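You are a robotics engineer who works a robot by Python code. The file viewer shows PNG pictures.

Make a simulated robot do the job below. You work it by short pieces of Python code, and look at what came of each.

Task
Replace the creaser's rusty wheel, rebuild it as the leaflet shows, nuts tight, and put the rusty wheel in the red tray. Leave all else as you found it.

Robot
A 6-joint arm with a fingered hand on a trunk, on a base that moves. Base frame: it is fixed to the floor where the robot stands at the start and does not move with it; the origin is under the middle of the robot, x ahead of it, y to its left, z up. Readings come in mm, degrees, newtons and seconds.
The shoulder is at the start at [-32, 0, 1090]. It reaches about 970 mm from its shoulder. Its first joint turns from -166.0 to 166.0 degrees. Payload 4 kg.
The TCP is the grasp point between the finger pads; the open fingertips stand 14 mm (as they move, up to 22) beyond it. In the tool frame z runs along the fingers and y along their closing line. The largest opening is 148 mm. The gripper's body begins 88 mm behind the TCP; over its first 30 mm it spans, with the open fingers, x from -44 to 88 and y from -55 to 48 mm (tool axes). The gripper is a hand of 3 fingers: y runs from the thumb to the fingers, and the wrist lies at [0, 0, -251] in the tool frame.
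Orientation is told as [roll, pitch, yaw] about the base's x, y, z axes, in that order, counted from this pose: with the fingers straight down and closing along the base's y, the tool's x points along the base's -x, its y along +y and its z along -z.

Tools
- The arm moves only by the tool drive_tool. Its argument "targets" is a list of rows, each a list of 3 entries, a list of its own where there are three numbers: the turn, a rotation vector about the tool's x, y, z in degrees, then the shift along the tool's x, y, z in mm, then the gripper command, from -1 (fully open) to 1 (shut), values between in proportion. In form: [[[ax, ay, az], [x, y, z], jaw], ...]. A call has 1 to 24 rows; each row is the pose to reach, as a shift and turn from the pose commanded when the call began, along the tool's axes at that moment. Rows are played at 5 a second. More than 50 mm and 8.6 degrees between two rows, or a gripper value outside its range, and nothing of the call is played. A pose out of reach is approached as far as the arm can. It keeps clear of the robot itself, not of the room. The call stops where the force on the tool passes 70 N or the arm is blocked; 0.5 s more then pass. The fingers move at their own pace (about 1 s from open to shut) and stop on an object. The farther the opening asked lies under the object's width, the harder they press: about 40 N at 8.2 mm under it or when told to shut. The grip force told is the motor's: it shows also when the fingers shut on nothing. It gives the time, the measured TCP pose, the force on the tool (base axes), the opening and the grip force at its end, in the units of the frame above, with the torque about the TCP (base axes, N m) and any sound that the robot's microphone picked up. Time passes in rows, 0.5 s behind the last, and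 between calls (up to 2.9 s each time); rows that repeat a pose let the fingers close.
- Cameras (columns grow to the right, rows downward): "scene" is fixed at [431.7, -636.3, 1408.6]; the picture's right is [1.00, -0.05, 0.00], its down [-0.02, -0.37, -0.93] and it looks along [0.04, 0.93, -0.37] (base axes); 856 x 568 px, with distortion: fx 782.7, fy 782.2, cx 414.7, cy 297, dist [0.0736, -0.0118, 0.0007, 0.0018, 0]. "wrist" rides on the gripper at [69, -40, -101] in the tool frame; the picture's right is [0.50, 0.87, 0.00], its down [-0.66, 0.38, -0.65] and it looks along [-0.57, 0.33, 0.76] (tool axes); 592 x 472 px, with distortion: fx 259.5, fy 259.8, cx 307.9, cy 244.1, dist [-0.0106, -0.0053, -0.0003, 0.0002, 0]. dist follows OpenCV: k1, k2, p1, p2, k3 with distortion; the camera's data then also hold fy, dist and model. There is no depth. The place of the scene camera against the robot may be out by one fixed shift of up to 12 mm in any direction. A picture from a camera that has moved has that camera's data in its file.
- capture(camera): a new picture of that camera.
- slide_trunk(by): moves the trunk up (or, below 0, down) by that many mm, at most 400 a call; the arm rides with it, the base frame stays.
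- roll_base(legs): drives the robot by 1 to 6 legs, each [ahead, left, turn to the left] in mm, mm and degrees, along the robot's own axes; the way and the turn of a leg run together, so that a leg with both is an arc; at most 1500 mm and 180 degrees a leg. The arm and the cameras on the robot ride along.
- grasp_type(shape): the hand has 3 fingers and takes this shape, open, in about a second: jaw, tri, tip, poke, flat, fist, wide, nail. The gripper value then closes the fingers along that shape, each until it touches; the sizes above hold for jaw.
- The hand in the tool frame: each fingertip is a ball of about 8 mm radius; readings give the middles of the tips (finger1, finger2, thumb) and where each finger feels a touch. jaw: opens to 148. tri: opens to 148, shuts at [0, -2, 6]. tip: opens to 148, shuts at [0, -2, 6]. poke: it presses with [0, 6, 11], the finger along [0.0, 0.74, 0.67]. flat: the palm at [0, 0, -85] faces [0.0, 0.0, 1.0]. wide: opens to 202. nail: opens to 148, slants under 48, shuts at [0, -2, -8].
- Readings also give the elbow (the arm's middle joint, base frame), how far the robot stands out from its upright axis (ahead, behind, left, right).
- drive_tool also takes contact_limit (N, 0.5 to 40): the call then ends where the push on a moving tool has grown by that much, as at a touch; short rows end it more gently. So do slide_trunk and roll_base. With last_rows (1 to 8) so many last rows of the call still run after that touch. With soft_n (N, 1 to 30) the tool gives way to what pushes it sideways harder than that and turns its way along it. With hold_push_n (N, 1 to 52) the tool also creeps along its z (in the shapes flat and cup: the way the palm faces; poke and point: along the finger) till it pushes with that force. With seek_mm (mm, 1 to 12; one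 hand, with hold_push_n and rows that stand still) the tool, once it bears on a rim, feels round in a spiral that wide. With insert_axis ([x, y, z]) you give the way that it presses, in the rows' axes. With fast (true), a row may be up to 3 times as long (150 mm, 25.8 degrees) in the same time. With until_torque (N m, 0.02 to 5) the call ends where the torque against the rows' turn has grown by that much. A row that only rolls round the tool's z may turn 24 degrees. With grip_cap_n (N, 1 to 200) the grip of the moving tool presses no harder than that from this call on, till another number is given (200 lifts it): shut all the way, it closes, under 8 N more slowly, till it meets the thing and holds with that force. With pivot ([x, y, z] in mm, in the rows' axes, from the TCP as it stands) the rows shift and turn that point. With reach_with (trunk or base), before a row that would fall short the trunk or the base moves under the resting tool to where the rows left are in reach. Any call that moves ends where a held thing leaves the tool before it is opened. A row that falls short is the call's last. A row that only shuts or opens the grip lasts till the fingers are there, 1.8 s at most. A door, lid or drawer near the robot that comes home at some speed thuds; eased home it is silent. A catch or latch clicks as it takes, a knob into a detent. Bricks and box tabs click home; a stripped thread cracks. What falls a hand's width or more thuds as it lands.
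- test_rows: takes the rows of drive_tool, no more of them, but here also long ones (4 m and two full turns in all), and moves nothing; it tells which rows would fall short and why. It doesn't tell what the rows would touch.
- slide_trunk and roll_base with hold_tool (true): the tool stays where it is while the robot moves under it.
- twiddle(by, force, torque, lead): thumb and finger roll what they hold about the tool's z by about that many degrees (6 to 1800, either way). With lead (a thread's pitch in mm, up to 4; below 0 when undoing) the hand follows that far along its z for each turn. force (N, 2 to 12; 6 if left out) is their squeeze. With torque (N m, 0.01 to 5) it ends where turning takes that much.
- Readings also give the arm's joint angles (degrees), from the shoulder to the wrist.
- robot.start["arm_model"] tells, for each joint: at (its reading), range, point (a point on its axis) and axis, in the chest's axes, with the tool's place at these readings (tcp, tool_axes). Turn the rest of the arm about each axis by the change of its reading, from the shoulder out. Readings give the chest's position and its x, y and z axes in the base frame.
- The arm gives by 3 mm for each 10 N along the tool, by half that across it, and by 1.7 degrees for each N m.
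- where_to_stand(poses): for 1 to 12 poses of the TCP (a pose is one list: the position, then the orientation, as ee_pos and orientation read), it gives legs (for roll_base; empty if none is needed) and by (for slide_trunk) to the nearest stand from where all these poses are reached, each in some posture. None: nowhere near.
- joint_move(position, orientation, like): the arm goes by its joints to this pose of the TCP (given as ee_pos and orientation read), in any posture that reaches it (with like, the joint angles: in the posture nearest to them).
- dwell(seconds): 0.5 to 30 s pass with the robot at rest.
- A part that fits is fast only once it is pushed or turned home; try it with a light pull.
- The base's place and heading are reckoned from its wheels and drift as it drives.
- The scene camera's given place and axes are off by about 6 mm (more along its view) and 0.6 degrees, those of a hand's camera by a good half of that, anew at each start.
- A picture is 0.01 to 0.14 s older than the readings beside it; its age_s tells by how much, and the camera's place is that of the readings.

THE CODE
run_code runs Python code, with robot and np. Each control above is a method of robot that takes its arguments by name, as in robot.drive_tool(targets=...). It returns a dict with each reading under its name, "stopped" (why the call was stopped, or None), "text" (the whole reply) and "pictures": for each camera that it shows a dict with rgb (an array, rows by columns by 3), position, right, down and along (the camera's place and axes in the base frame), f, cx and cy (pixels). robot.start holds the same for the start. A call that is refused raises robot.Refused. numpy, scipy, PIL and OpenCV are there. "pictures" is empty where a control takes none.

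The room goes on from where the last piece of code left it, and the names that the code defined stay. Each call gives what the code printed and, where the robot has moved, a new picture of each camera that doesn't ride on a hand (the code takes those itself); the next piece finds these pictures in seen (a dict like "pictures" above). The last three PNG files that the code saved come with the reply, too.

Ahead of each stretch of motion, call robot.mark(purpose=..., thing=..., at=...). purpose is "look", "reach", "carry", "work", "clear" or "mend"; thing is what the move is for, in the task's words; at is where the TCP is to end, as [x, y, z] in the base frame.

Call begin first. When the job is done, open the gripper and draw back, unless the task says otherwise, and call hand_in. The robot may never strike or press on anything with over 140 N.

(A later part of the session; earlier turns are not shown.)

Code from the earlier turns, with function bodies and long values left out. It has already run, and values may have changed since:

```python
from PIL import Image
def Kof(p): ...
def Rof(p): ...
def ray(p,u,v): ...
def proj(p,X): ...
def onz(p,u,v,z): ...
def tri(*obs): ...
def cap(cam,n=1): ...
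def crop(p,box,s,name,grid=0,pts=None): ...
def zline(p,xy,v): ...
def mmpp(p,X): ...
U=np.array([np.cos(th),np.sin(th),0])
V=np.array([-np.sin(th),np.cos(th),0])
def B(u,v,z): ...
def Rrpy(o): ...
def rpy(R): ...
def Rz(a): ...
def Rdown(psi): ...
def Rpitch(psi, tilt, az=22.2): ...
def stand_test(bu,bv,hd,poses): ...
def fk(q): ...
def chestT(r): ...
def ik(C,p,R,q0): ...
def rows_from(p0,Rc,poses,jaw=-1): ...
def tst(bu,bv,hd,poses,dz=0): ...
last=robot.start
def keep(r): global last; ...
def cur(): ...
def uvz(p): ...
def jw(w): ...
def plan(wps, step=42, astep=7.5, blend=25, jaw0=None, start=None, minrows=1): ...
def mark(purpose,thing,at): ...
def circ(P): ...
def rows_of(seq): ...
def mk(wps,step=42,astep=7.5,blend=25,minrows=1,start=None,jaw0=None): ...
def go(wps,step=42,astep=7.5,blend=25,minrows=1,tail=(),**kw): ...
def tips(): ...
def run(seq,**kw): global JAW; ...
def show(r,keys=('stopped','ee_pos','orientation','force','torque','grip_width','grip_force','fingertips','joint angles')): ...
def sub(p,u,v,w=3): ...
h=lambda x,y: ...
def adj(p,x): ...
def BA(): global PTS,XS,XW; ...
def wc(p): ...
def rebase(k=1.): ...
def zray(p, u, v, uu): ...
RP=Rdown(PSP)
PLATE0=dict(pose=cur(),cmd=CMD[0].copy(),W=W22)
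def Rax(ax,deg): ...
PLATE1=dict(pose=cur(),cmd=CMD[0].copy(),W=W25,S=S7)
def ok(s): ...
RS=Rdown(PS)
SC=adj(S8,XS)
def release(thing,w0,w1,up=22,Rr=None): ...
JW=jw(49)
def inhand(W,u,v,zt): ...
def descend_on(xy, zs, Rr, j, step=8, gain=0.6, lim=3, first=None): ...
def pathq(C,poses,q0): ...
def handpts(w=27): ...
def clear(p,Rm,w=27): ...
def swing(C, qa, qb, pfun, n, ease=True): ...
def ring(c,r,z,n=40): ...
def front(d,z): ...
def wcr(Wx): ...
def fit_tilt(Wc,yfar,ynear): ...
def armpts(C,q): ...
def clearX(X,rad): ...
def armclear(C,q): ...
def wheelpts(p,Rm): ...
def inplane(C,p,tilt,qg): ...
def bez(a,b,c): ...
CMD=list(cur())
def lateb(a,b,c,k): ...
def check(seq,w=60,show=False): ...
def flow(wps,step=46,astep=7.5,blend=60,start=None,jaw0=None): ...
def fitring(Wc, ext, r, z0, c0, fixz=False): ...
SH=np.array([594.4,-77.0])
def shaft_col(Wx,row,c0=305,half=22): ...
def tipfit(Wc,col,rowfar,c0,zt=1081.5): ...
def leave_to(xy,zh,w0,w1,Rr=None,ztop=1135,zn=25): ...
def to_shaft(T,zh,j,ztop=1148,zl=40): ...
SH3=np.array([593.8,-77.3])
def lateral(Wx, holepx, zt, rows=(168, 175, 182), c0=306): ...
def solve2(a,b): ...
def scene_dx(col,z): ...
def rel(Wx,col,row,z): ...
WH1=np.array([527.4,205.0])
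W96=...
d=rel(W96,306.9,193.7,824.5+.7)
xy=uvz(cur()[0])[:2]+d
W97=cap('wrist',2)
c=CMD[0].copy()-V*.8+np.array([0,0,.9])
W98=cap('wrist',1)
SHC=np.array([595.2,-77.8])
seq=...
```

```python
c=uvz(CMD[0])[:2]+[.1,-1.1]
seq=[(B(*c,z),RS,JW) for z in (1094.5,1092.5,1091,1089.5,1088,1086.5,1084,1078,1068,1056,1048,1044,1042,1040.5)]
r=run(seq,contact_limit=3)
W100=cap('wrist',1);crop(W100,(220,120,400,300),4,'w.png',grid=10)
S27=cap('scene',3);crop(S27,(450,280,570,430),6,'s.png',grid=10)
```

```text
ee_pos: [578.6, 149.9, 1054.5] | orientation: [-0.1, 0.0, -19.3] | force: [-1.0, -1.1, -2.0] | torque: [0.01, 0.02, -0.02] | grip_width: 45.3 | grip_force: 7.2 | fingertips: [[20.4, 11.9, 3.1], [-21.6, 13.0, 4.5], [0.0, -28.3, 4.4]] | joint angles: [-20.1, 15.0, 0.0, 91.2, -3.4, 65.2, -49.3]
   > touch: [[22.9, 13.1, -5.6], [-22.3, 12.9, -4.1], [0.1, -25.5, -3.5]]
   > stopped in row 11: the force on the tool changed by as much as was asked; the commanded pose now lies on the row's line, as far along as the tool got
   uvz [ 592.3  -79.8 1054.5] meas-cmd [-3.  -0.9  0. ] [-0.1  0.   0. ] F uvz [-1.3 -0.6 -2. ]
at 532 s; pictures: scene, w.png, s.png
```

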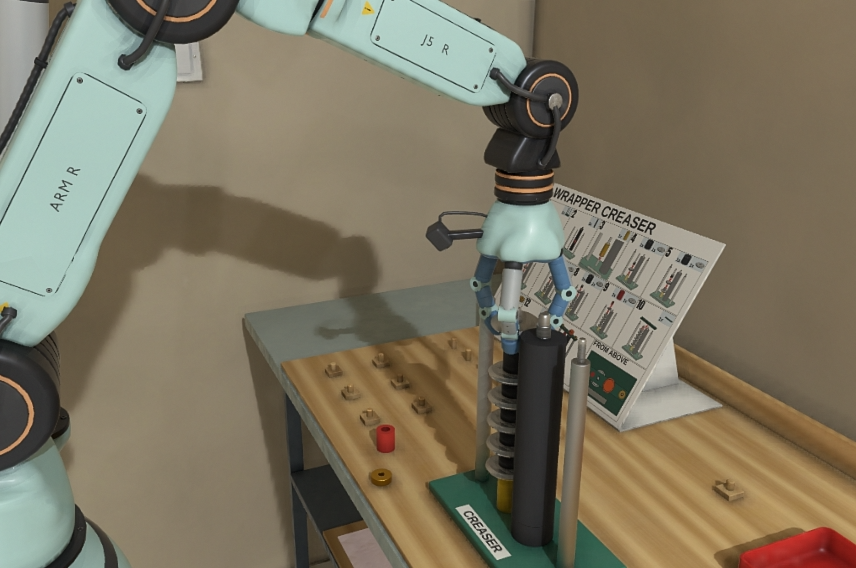

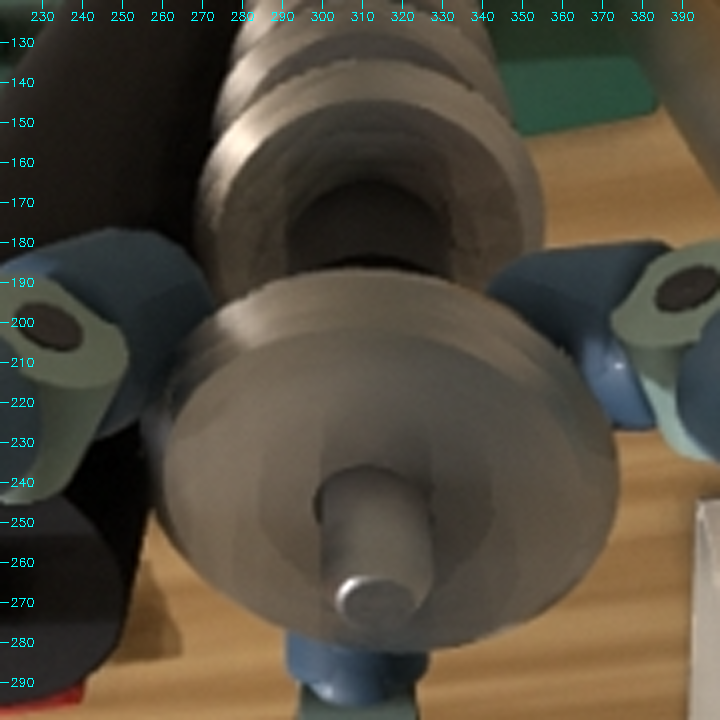

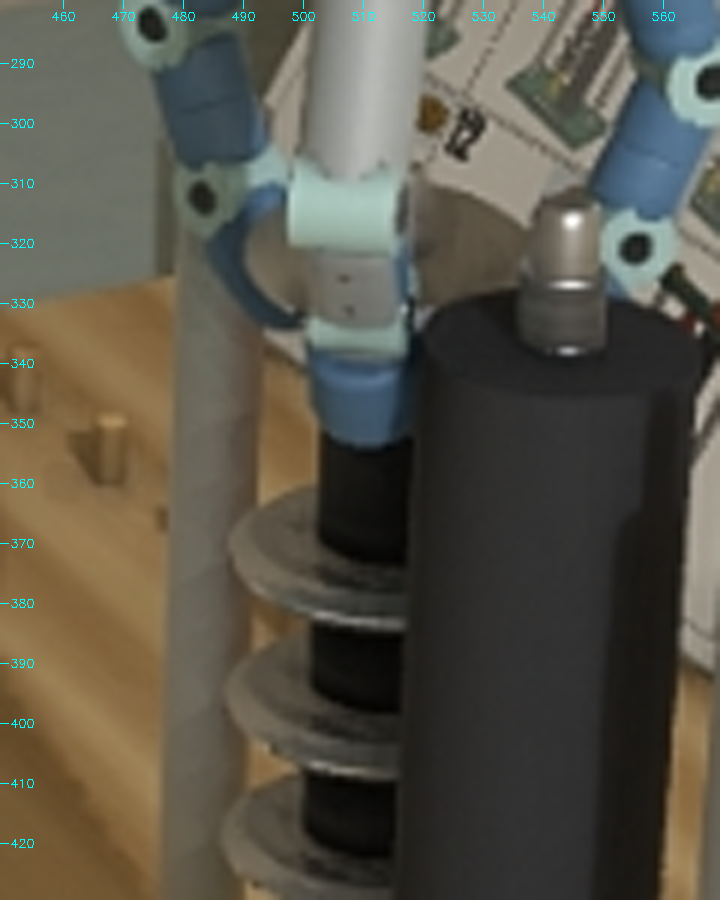

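```python
c=uvz(CMD[0])[:2]+[.3,1.2]
r=run([(B(*c,1049),RS,JW),(B(*c,1041),RS,jw(52)),(B(*c,1036),RS,jw(56)),(B(*c,1036),RS,jw(64)),(B(*c,1036),RS,jw(64))])
W101=cap('wrist',1);crop(W101,(220,120,400,300),4,'w.png',grid=10)
S28=cap('scene',3);crop(S28,(450,280,570,430),6,'s.png',grid=10)
```

```text
ee_pos: [580.4, 151.7, 1040.4] | orientation: [0.0, 0.0, -19.3] | force: [-0.8, 0.5, -0.6] | torque: [-0.01, 0.04, -0.01] | grip_width: 64.9 | grip_force: 0.1 | fingertips: [[34.4, 21.1, 6.4], [-35.5, 20.0, 6.5], [-0.8, -39.7, 6.6]] | joint angles: [-20.2, 16.0, 0.0, 92.5, -3.5, 62.9, -49.1]
   > mean force: [-0.2, 0.02, 0.07]
   uvz [ 594.7  -78.8 1040.4] meas-cmd [-0.9 -1.1  4.4] [0. 0. 0.] F uvz [-0.6  0.8 -0.6]
at 534 s; pictures: scene, w.png, s.png
```

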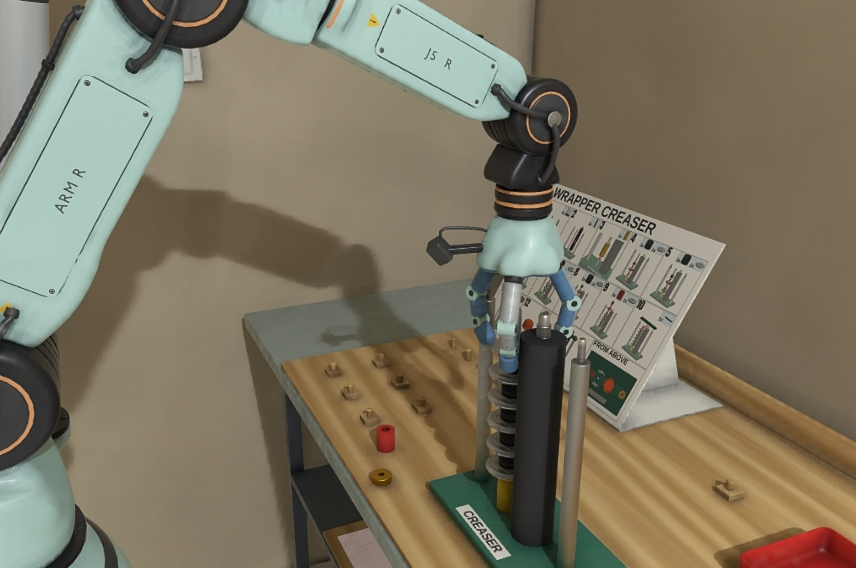

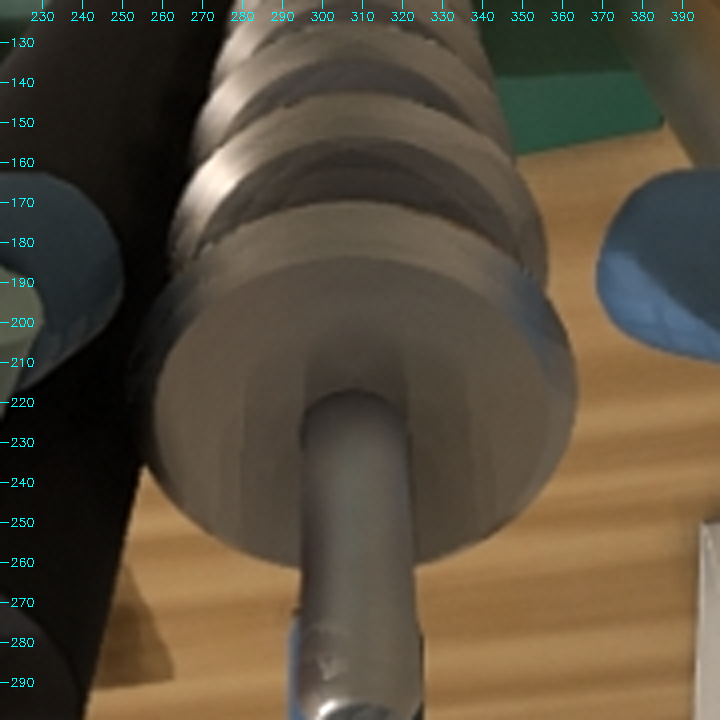

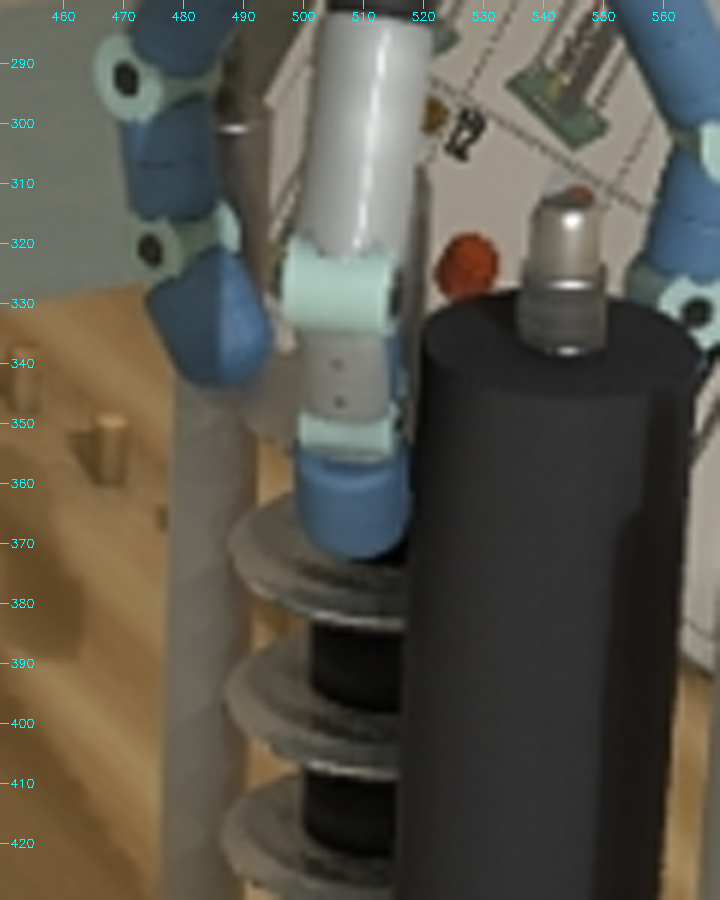

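```python
CMD[0][2]+=4.2
RD=np.array([520.4,126.4])
mark('clear','wheel',CMD[0]+[0,0,25])
c=CMD[0].copy();r=run([(c+[0,0,8],RS,jw(64)),(c+[0,0,26],RS,jw(62))])
mark('reach','red spacer',B(*RD,835))
seq=leave_to(RD,872,50,42)
if check(seq)>-1.5 and ok(seq):
    r=run(seq)
    W102=cap('wrist',2);Wc=wcr(W102);crop(W102,(250,140,370,250),8,'w.png',grid=10,pts=proj(Wc,np.vstack([ring(RD,13,838.5,24),ring(RD,6.3,838.5,12)])))
```

```text
ee_pos: [581.5, 154.3, 1064.2] | orientation: [0.0, 0.0, -19.3] | force: [0.2, -0.4, 0.2] | torque: [0.03, 0.01, 0.0] | grip_width: 61.5 | grip_force: 0.0 | fingertips: [[33.2, 19.1, 5.8], [-34.2, 20.0, 5.6], [0.2, -39.0, 6.3]] | joint angles: [-20.5, 14.8, 0.0, 90.1, -3.4, 66.5, -49.0]
   uvz [ 596.7  -76.9 1064.2] meas-cmd [ 1.1  0.8 -2. ] [0. 0. 0.] F uvz [ 0.  -0.4  0.2]
rows 14 least clearance 4.0 ik err 0.0 end q [-45.  27.   0. 110. -11.  36. -18.]
ee_pos: [434.1, 311.0, 872.2] | orientation: [-0.1, 0.0, -19.3] | force: [0.3, 0.1, 0.2] | torque: [-0.01, -0.01, 0.03] | grip_width: 41.8 | grip_force: 0.0 | fingertips: [[26.6, 15.4, 5.5], [-26.3, 14.9, 6.5], [0.7, -28.7, 6.2]] | joint angles: [-44.2, 27.1, 0.0, 110.5, -10.8, 36.3, -18.0]
   uvz [519.4 123.9 872.2] meas-cmd [-1.  -2.5  0.2] [-0.1  0.   0. ] F uvz [ 0.3 -0.   0.2]
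at 538 s; pictures: scene, w.png
```

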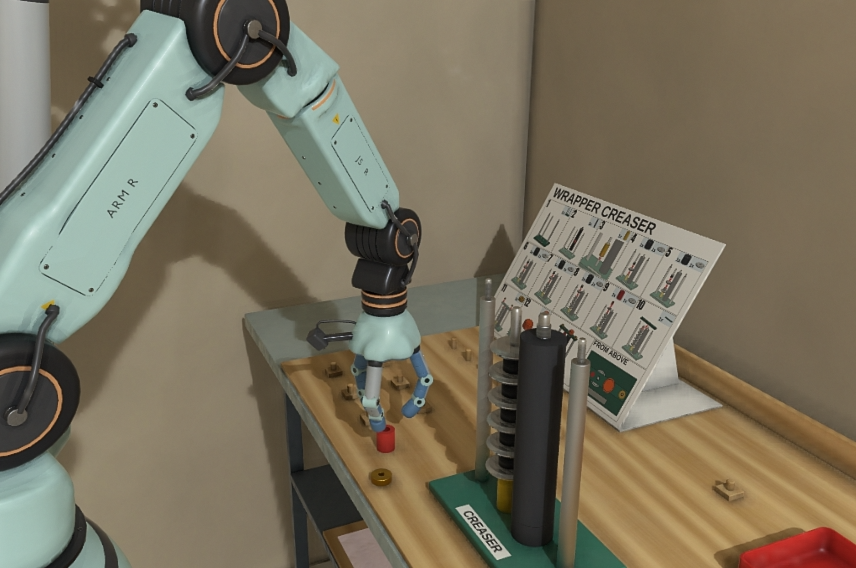

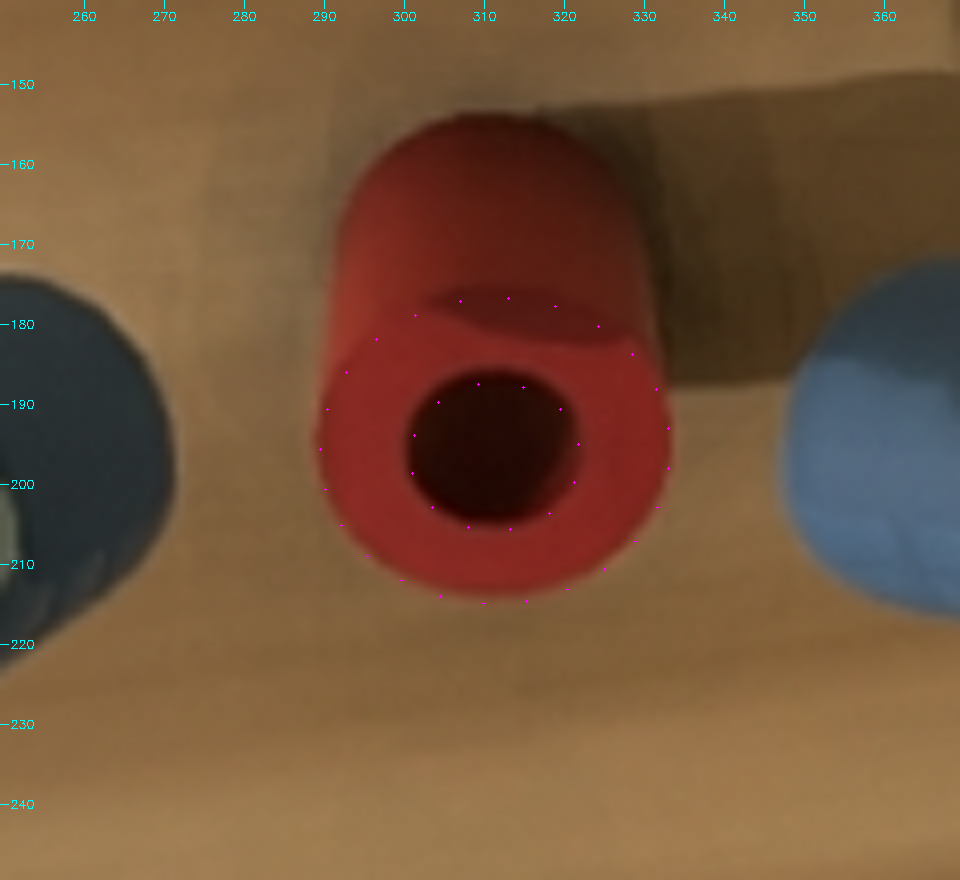

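```python
d=rel(W102,311.1,195.3,838.5);xy=uvz(cur()[0])[:2]+d;print(d,xy)
c=xy+[.5,.6]
r=go([(B(*c,853),RS,jw(40)),(B(*c,835),RS,jw(38))],step=10,contact_limit=3)
W103=cap('wrist',1);crop(W103,(240,170,380,290),5,'w0.png',grid=10)
```

```text
[-0.1  2.5] [519.3 126.4]
ee_pos: [433.0, 313.8, 834.6] | orientation: [-0.1, 0.0, -19.3] | force: [-0.1, -0.8, 0.3] | torque: [0.0, 0.01, -0.02] | grip_width: 37.4 | grip_force: 0.2 | fingertips: [[23.5, 12.6, 5.7], [-22.5, 14.0, 6.2], [-0.3, -27.7, 6.2]] | joint angles: [-44.1, 31.6, 0.0, 110.7, -12.1, 31.7, -16.5]
   uvz [519.5 126.9 834.6] meas-cmd [-0.3 -0.1 -0.4] [-0.1  0.   0. ] F uvz [-0.4 -0.7  0.3]
at 540 s; pictures: scene, w0.png
```

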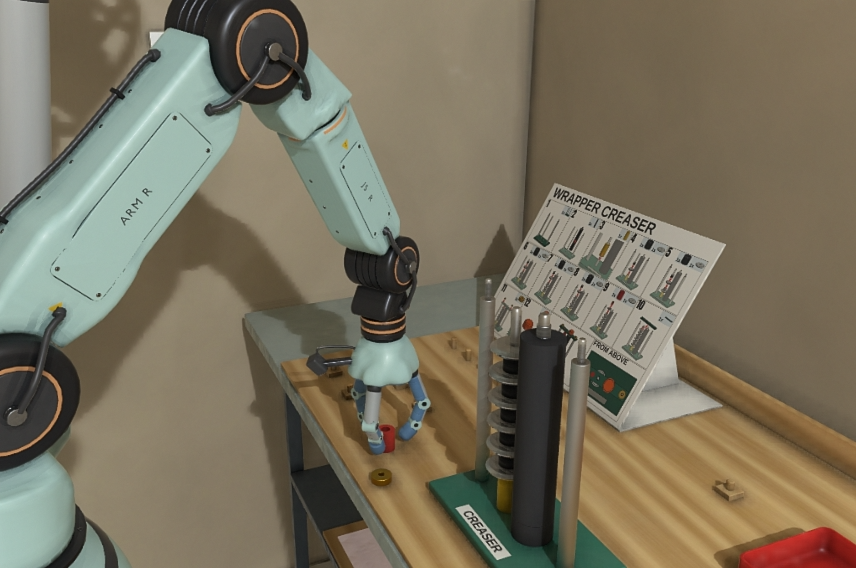

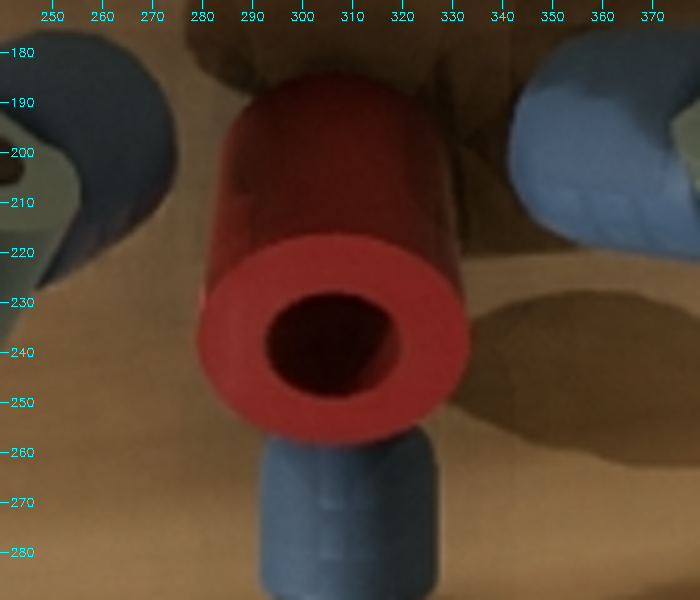

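```python
c=CMD[0].copy()-V*1.2
r=run([(c,RS,jw(29)),(c,RS,1.),(c,RS,1.),(c,RS,1.)],grip_cap_n=12)
zg=cur()[0][2]
SHC=np.array([594.6,-78.0])
if 21<last['grip_width']<27 and last['grip_force']>8:
    mark('carry','red spacer',B(*SHC,1064))
    seq=to_shaft(SHC,1116,1.,ztop=1152)
    if check(seq)>5 and ok(seq):
        r=run(seq)
        W104=cap('wrist',2);crop(W104,(240,130,380,290),6,'w.png',grid=10)
        S29=cap('scene',4);crop(S29,(470,250,570,340),9,'s.png',grid=10)
```

```text
ee_pos: [432.5, 312.9, 834.0] | orientation: [0.0, 0.0, -19.3] | force: [-0.4, -0.1, 0.6] | torque: [-0.01, 0.01, -0.01] | grip_width: 20.9 | grip_force: 12.0 | fingertips: [[15.0, 9.4, 5.3], [-15.8, 8.5, 4.6], [0.0, -17.3, 6.0]] | joint angles: [-44.1, 31.5, 0.0, 110.9, -12.1, 31.5, -16.5]
   > mean force: [0.17, 0.06, 0.25]
   > touch: [[10.9, 5.9, 5.0], [-10.9, 8.4, 4.6], [-0.3, -11.6, 6.4]]
   uvz [518.7 126.3 834. ] meas-cmd [-1.1  0.5 -1. ] [0. 0. 0.] F uvz [-0.4  0.1  0.6]
at 542 s; pictures: scene
```

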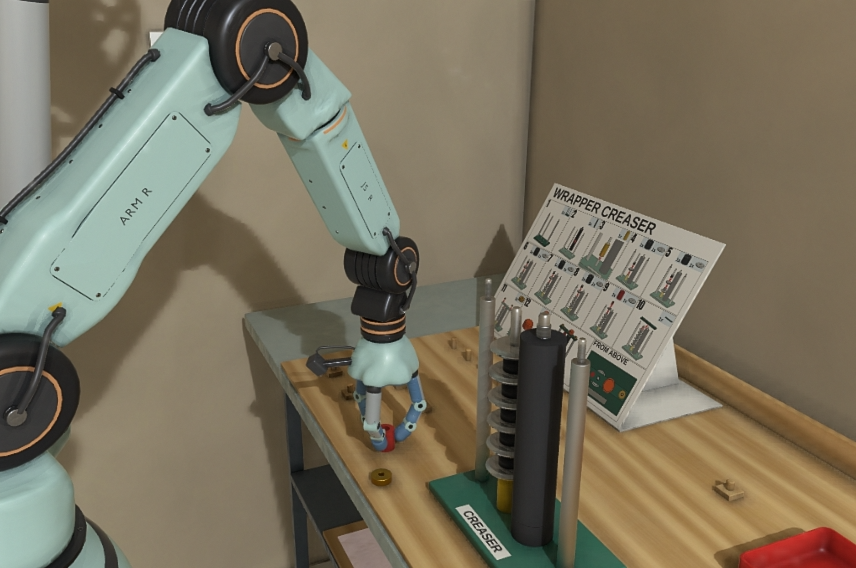

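```python
W103b=cap('wrist',1);crop(W103b,(240,170,380,290),4,'w0.png',grid=10)
mark('carry','red spacer',B(*SHC,1064))
seq=to_shaft(SHC,1116,1.,ztop=1152)
if check(seq)>5 and ok(seq):
    r=run(seq)
    W104=cap('wrist',2);crop(W104,(240,130,380,290),6,'w.png',grid=10)
    S29=cap('scene',4);crop(S29,(470,250,570,340),9,'s.png',grid=10)
```

```text
rows 14 least clearance 19.0 ik err 0.0 end q [-21.  13.   0.  85.  -3.  74. -49.]
ee_pos: [579.5, 153.2, 1117.2] | orientation: [0.0, 0.1, -19.3] | force: [-0.5, -0.1, 0.3] | torque: [0.0, -0.02, -0.03] | grip_width: 21.3 | grip_force: 11.9 | fingertips: [[15.0, 9.4, 5.3], [-16.0, 10.4, 5.6], [-0.1, -16.6, 5.1]] | joint angles: [-20.7, 12.7, 0.0, 84.4, -3.3, 74.4, -49.3]
   > touch: [[10.8, 5.3, 4.9], [-10.7, 7.0, 5.2], [0.0, -12.1, 4.9]]
   uvz [ 594.4  -77.1 1117.2] meas-cmd [-0.2  0.9  1.2] [0.  0.1 0. ] F uvz [-0.5  0.1  0.3]
at 545 s; pictures: scene, w0.png, w.png, s.png
```

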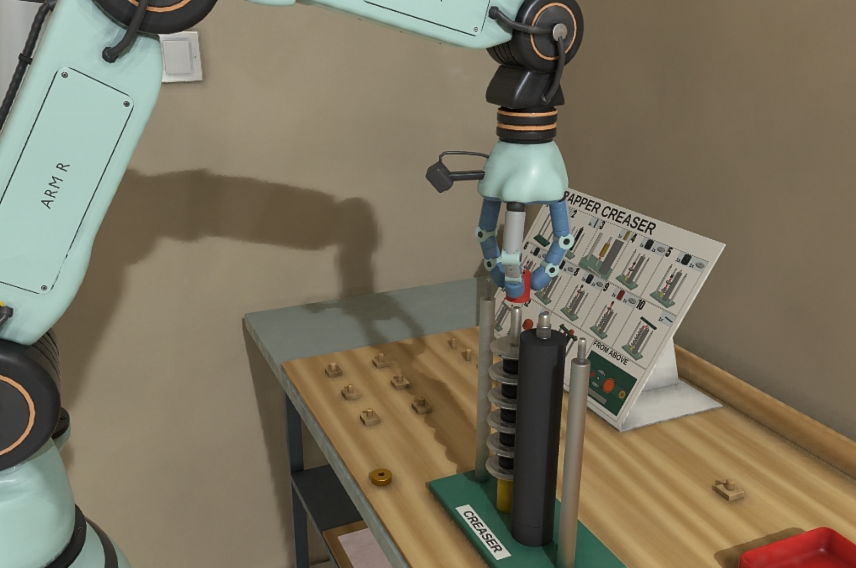

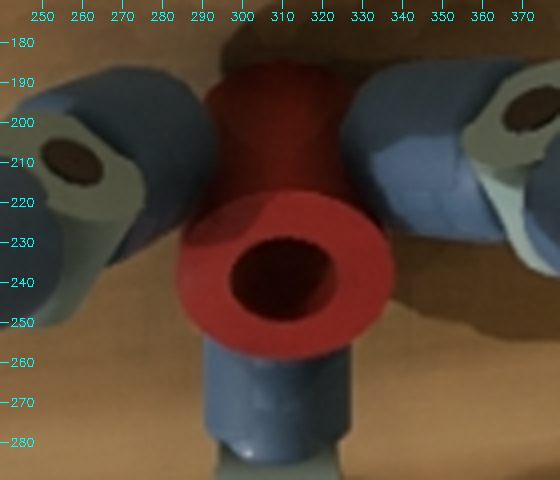

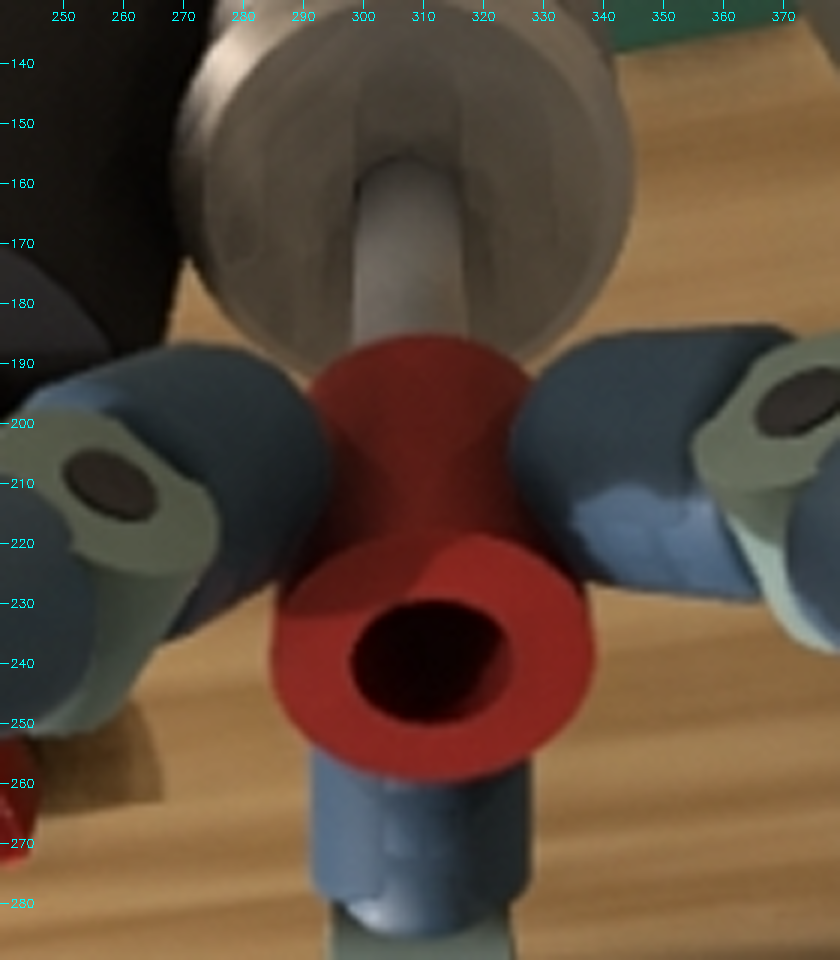

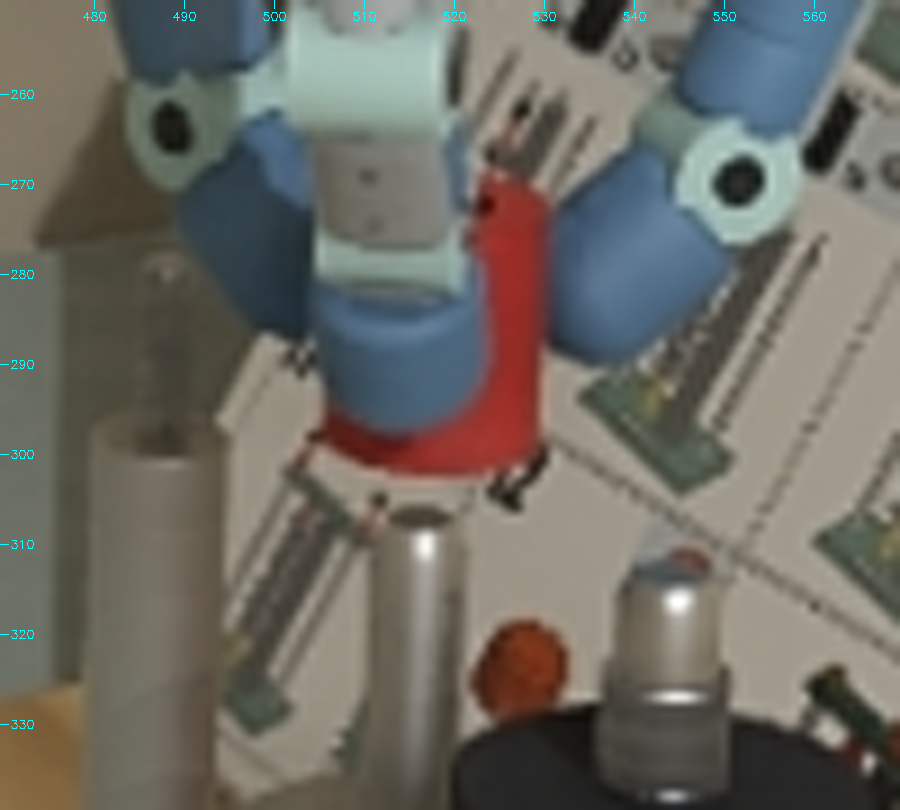

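```python
a,hc=lateral(W104,(311.6,239.9),-5.,rows=(178,181,183),c0=307)
o=solve2(a,scene_dx(517.4,1095));print('offset',o,'by reading',hc-SH3)
o=np.clip((2*o+(hc-SH3))/3,-2,2)
c=uvz(CMD[0])[:2]-.85*o;print(c)
seq=[(B(*c,z),RS,1.) for z in (1113,1110,1108,1106.5,1105,1103.5,1100,1093,1082,1072,1067,1065,1063.6)]
r=run(seq,contact_limit=3.5)
W105=cap('wrist',1);crop(W105,(220,120,400,300),4,'w.png',grid=10)
S30=cap('scene',3);crop(S30,(450,260,570,410),6,'s.png',grid=10)
```

```text
hole in tool [ 0.9  0.7 -5. ] uv [594.2 -76. ] lateral [0.6 0.6 0.5]
offset [0.7 0.4] by reading [0.4 1.3]
[594.1 -78.6]
ee_pos: [579.5, 150.4, 1063.2] | orientation: [0.0, 0.0, -19.3] | force: [-1.1, 0.3, 0.7] | torque: [-0.01, 0.01, -0.02] | grip_width: 22.5 | grip_force: 12.3 | fingertips: [[14.7, 7.4, 4.4], [-15.6, 9.4, 4.1], [-0.1, -16.6, 5.1]] | joint angles: [-20.3, 14.7, 0.0, 90.6, -3.4, 66.2, -49.2]
   > touch: [[11.7, 5.7, 5.1], [-11.2, 7.5, 5.0], [1.6, -11.7, 5.2]]
   uvz [ 593.4  -79.7 1063.2] meas-cmd [-0.7 -1.1 -0.4] [0. 0. 0.] F uvz [-0.9  0.7  0.7]
at 549 s; pictures: scene, w.png, s.png
```

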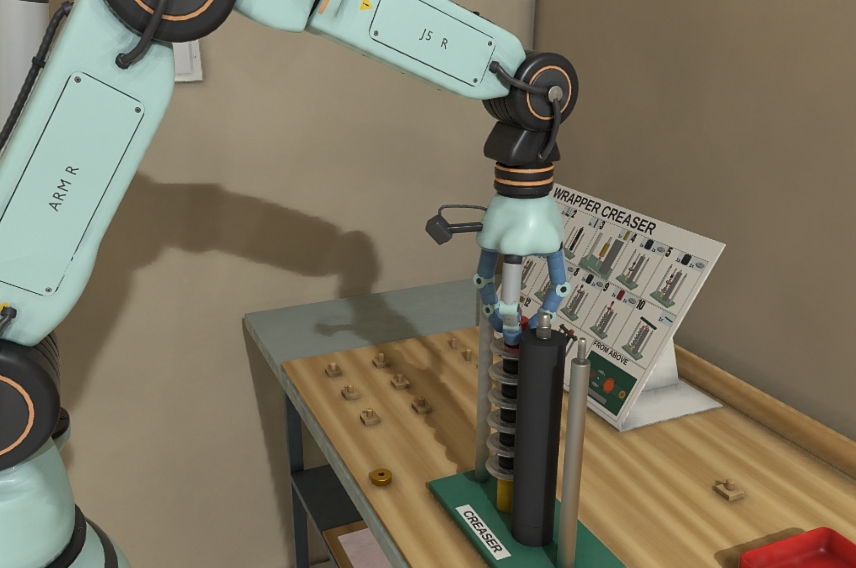

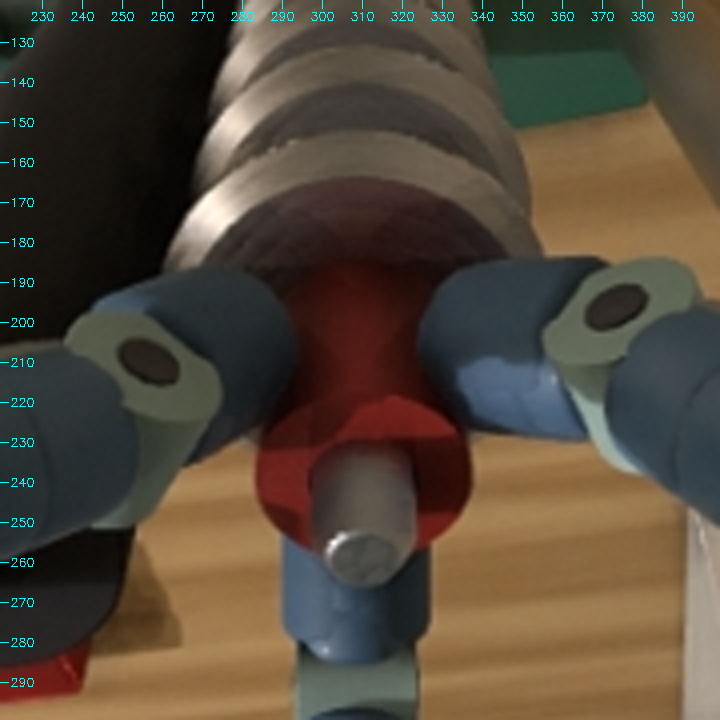

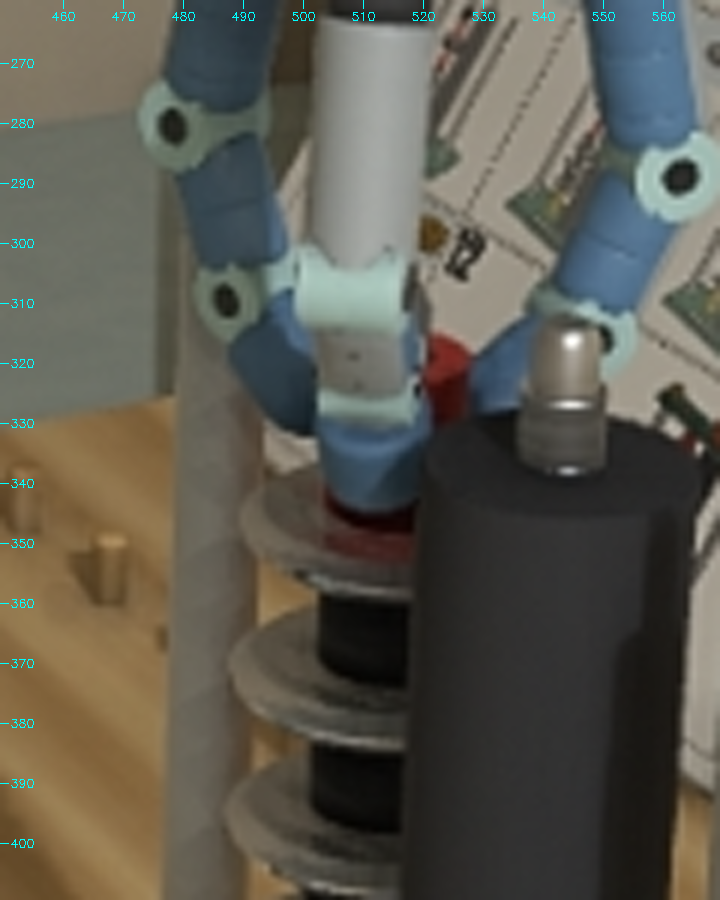

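```python
c=CMD[0].copy();mark('clear','red spacer',c+[0,0,45])
r=run([(c,RS,jw(30)),(c,RS,jw(38)),(c+V*1+[0,0,8],RS,jw(39)),(c+V*1+[0,0,28],RS,jw(42)),(c+V*1+[0,0,48],RS,jw(46))])
S31=cap('scene',3);crop(S31,(450,260,610,500),4,'s.png',grid=20)
def desc(x):
    if isinstance(x,dict) and 'rgb' in x: return 'pic'
    if isinstance(x,dict): return {k:desc(v) for k,v in x.items() if k in ('ee_pos','orientation','fingertips','grip_width','touch') or len(x)<8}
    if isinstance(x,(list,tuple)): return [desc(v) for v in x]
    return x
print(desc(PLATE0));print(desc(PLATE1))
```

```text
ee_pos: [579.2, 152.7, 1111.5] | orientation: [0.0, 0.0, -19.3] | force: [0.4, -0.1, -0.2] | torque: [0.02, 0.02, 0.01] | grip_width: 45.7 | grip_force: 0.0 | fingertips: [[27.1, 14.7, 4.9], [-25.8, 15.6, 5.8], [-0.6, -31.4, 6.0]] | joint angles: [-20.8, 12.8, 0.0, 85.2, -3.3, 73.3, -49.0]
   uvz [ 594.   -77.5 1111.5] meas-cmd [-0.1  0.2 -0.1] [0. 0. 0.] F uvz [ 0.3 -0.2 -0.2]
{'pose': [array([ 590.2,  148.8, 1079.8]), array([[-0.4,  0.9, -0. ],
       [ 0.9,  0.4, -0. ],
       [ 0. , -0. , -1. ]])], 'cmd': array([ 591.4,  147.9, 1079.8]), 'W': 'pic'}
{'pose': [array([ 590.9,  149.4, 1115.8]), array([[-0.4,  0.9,  0. ],
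       [ 0.9,  0.4, -0. ],
       [-0. , -0. , -1. ]])], 'cmd': array([ 591.4,  147.9, 1114.8]), 'W': 'pic', 'S': 'pic'}
at 551 s; pictures: scene, s.png
```

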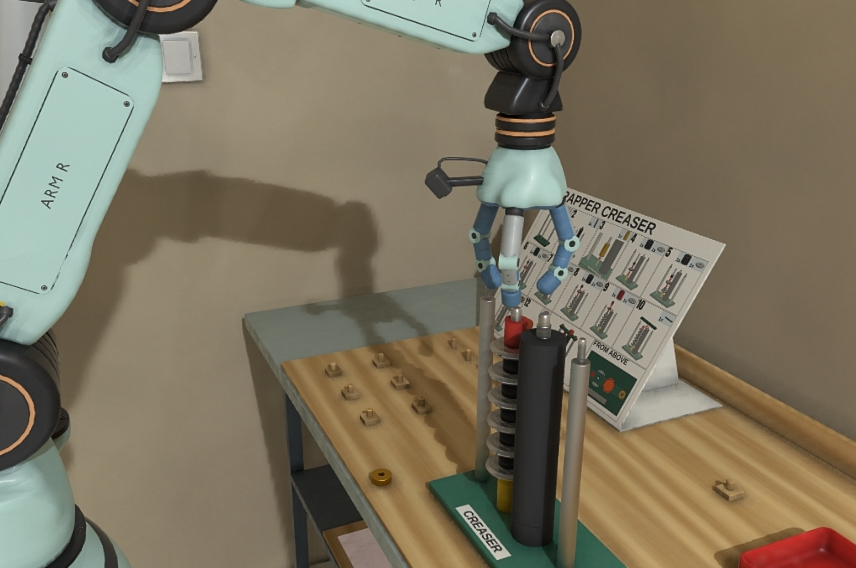

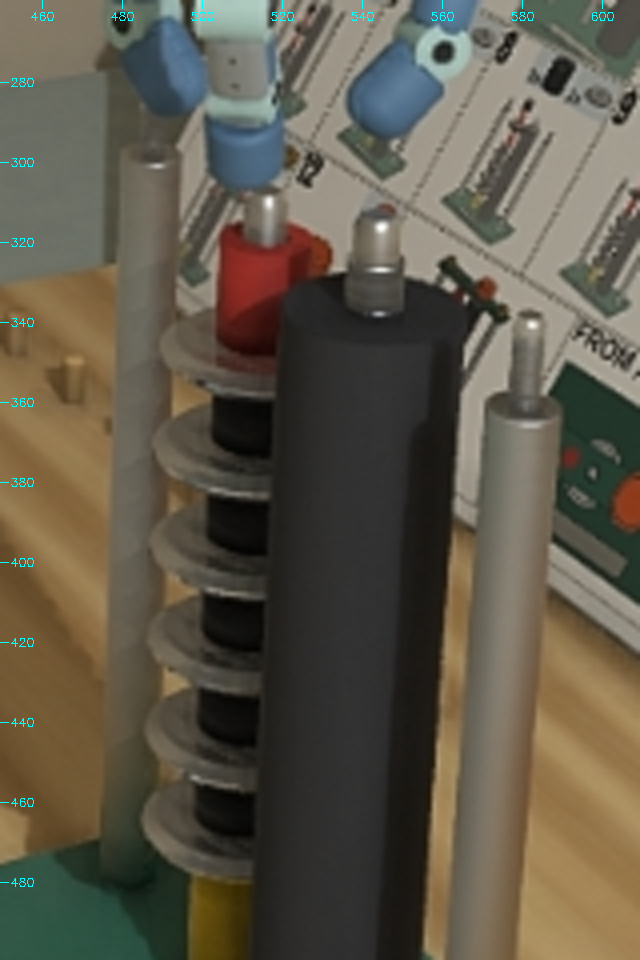

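```python
Image.fromarray(PLATE0['W']['rgb']).resize((1184,944),Image.BICUBIC).save('a.png')
Image.fromarray(PLATE1['W']['rgb']).resize((1184,944),Image.BICUBIC).save('b.png')
crop(PLATE1['S'],(430,220,640,400),5,'c.png',grid=20)
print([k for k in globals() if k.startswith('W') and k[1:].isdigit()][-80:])
```

```text
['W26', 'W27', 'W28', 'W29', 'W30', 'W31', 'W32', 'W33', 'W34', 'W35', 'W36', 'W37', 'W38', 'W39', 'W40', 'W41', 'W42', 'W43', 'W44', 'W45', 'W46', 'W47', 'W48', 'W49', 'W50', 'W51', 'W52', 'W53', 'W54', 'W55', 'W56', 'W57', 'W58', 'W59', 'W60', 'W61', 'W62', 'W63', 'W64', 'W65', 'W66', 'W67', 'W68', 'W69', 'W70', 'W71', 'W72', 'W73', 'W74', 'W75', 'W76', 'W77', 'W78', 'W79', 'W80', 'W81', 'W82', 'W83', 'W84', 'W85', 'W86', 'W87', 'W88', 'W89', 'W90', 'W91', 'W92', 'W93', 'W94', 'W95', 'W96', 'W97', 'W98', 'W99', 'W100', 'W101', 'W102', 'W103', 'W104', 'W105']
at 551 s; pictures: a.png, b.png, c.png
```

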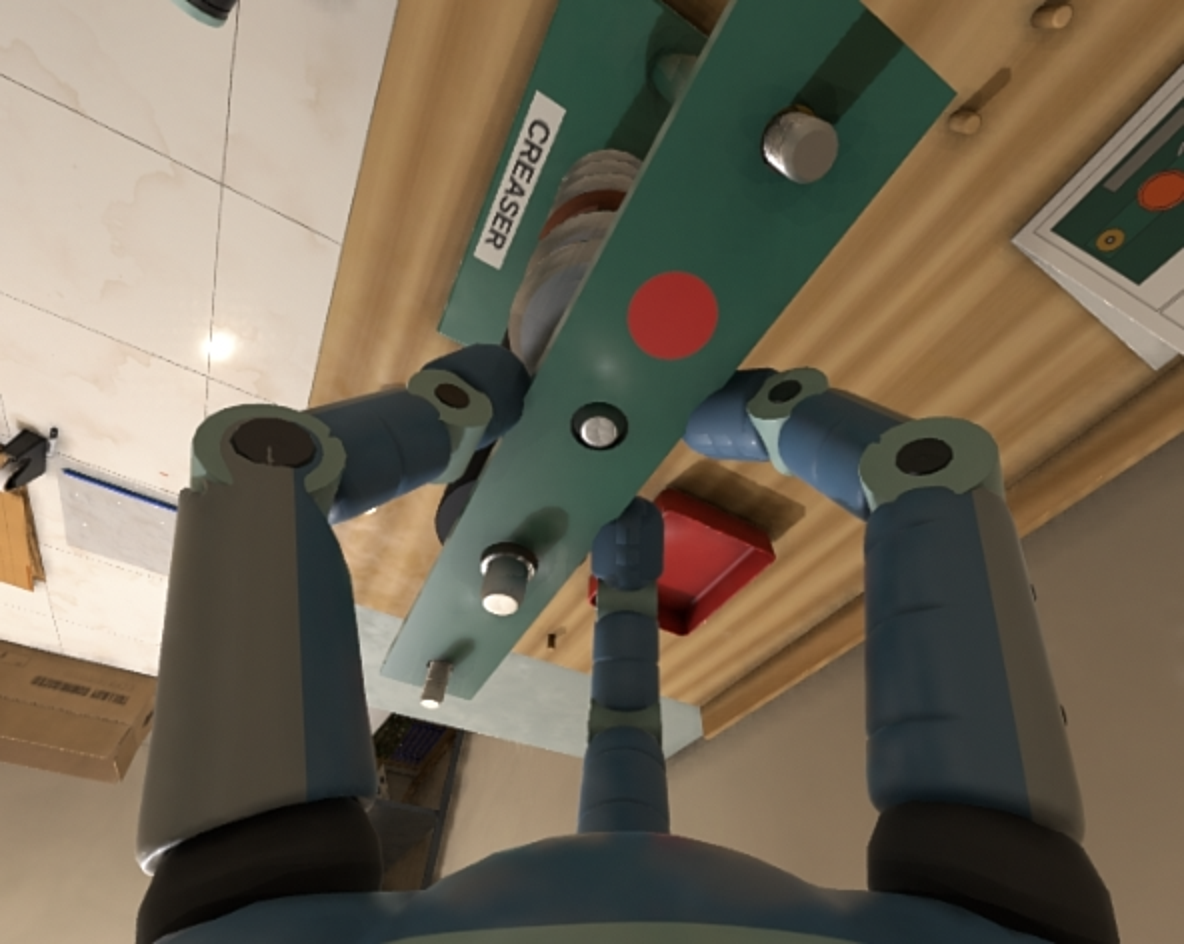

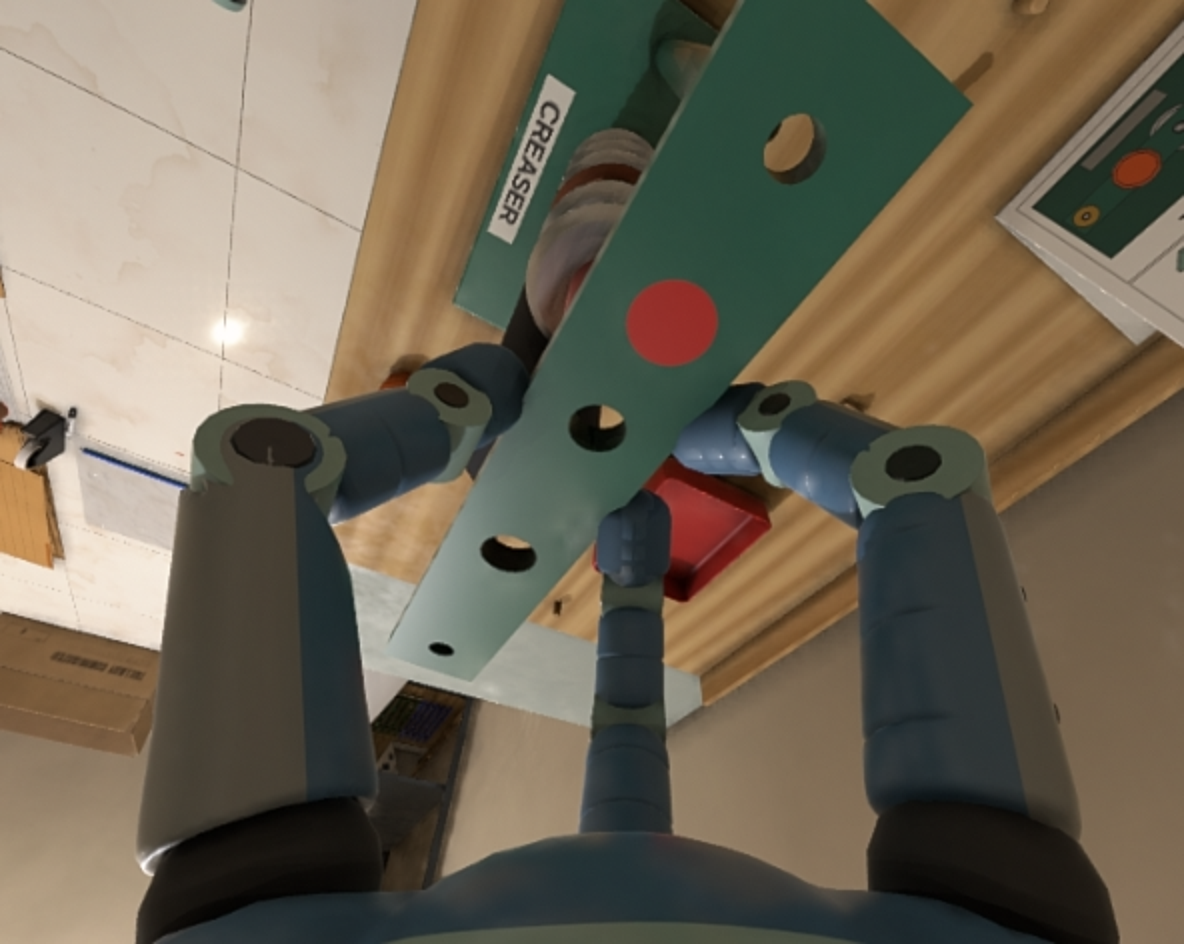

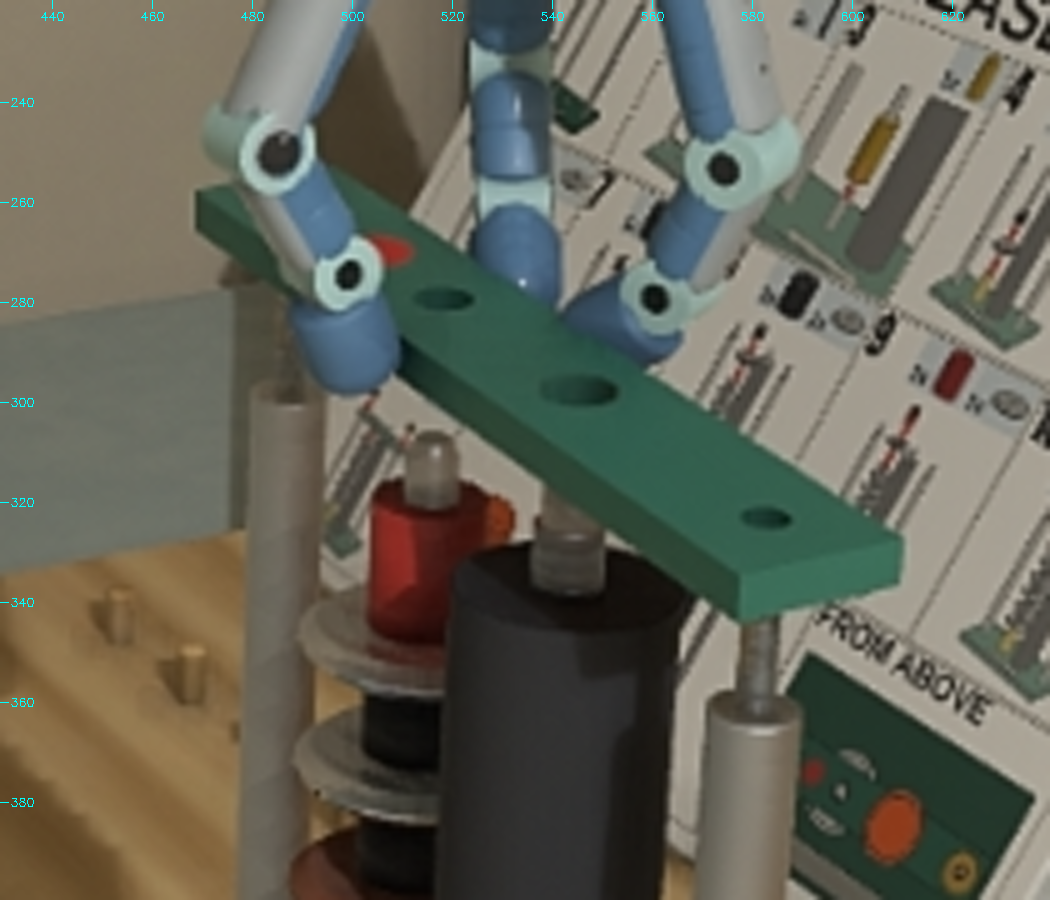

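```python
PT_=np.array([670.5,-383.])
mark('reach','top plate',B(*PT_,829))
c=uvz(CMD[0])
seq=flow([(B(c[0],c[1]-5,1138),RS,jw(50)),(B(620,-280,1135),Rdown(-50),jw(62)),(B(*PT_,975),RP,jw(74)),(B(*PT_,880),RP,jw(74))],step=44,blend=60)
if check(seq)>10 and ok(seq):
    r=run(seq)
    W106=cap('wrist',3);Image.fromarray(W106['rgb']).resize((1184,944),Image.BICUBIC).save('w.png')
```

```text
rows 13 least clearance 27.0 ik err 0.0 end q [  8.  52.   0.  53.   1.  66. -29.]
ee_pos: [762.3, -100.6, 878.0] | orientation: [0.3, 0.1, -68.4] | force: [0.2, 0.9, -0.1] | torque: [-0.02, -0.03, 0.05] | grip_width: 73.6 | grip_force: 0.1 | fingertips: [[39.1, 23.1, 6.1], [-38.9, 21.9, 6.2], [0.2, -44.6, 6.1]] | joint angles: [7.7, 51.7, 0.0, 54.1, 1.6, 64.9, -29.8]
   uvz [ 667.8 -381.2  878. ] meas-cmd [-2.7  1.8 -2. ] [ 0.2 -0.2  0.2] F uvz [ 0.5  0.8 -0.1]
at 554 s; pictures: scene, w.png
```

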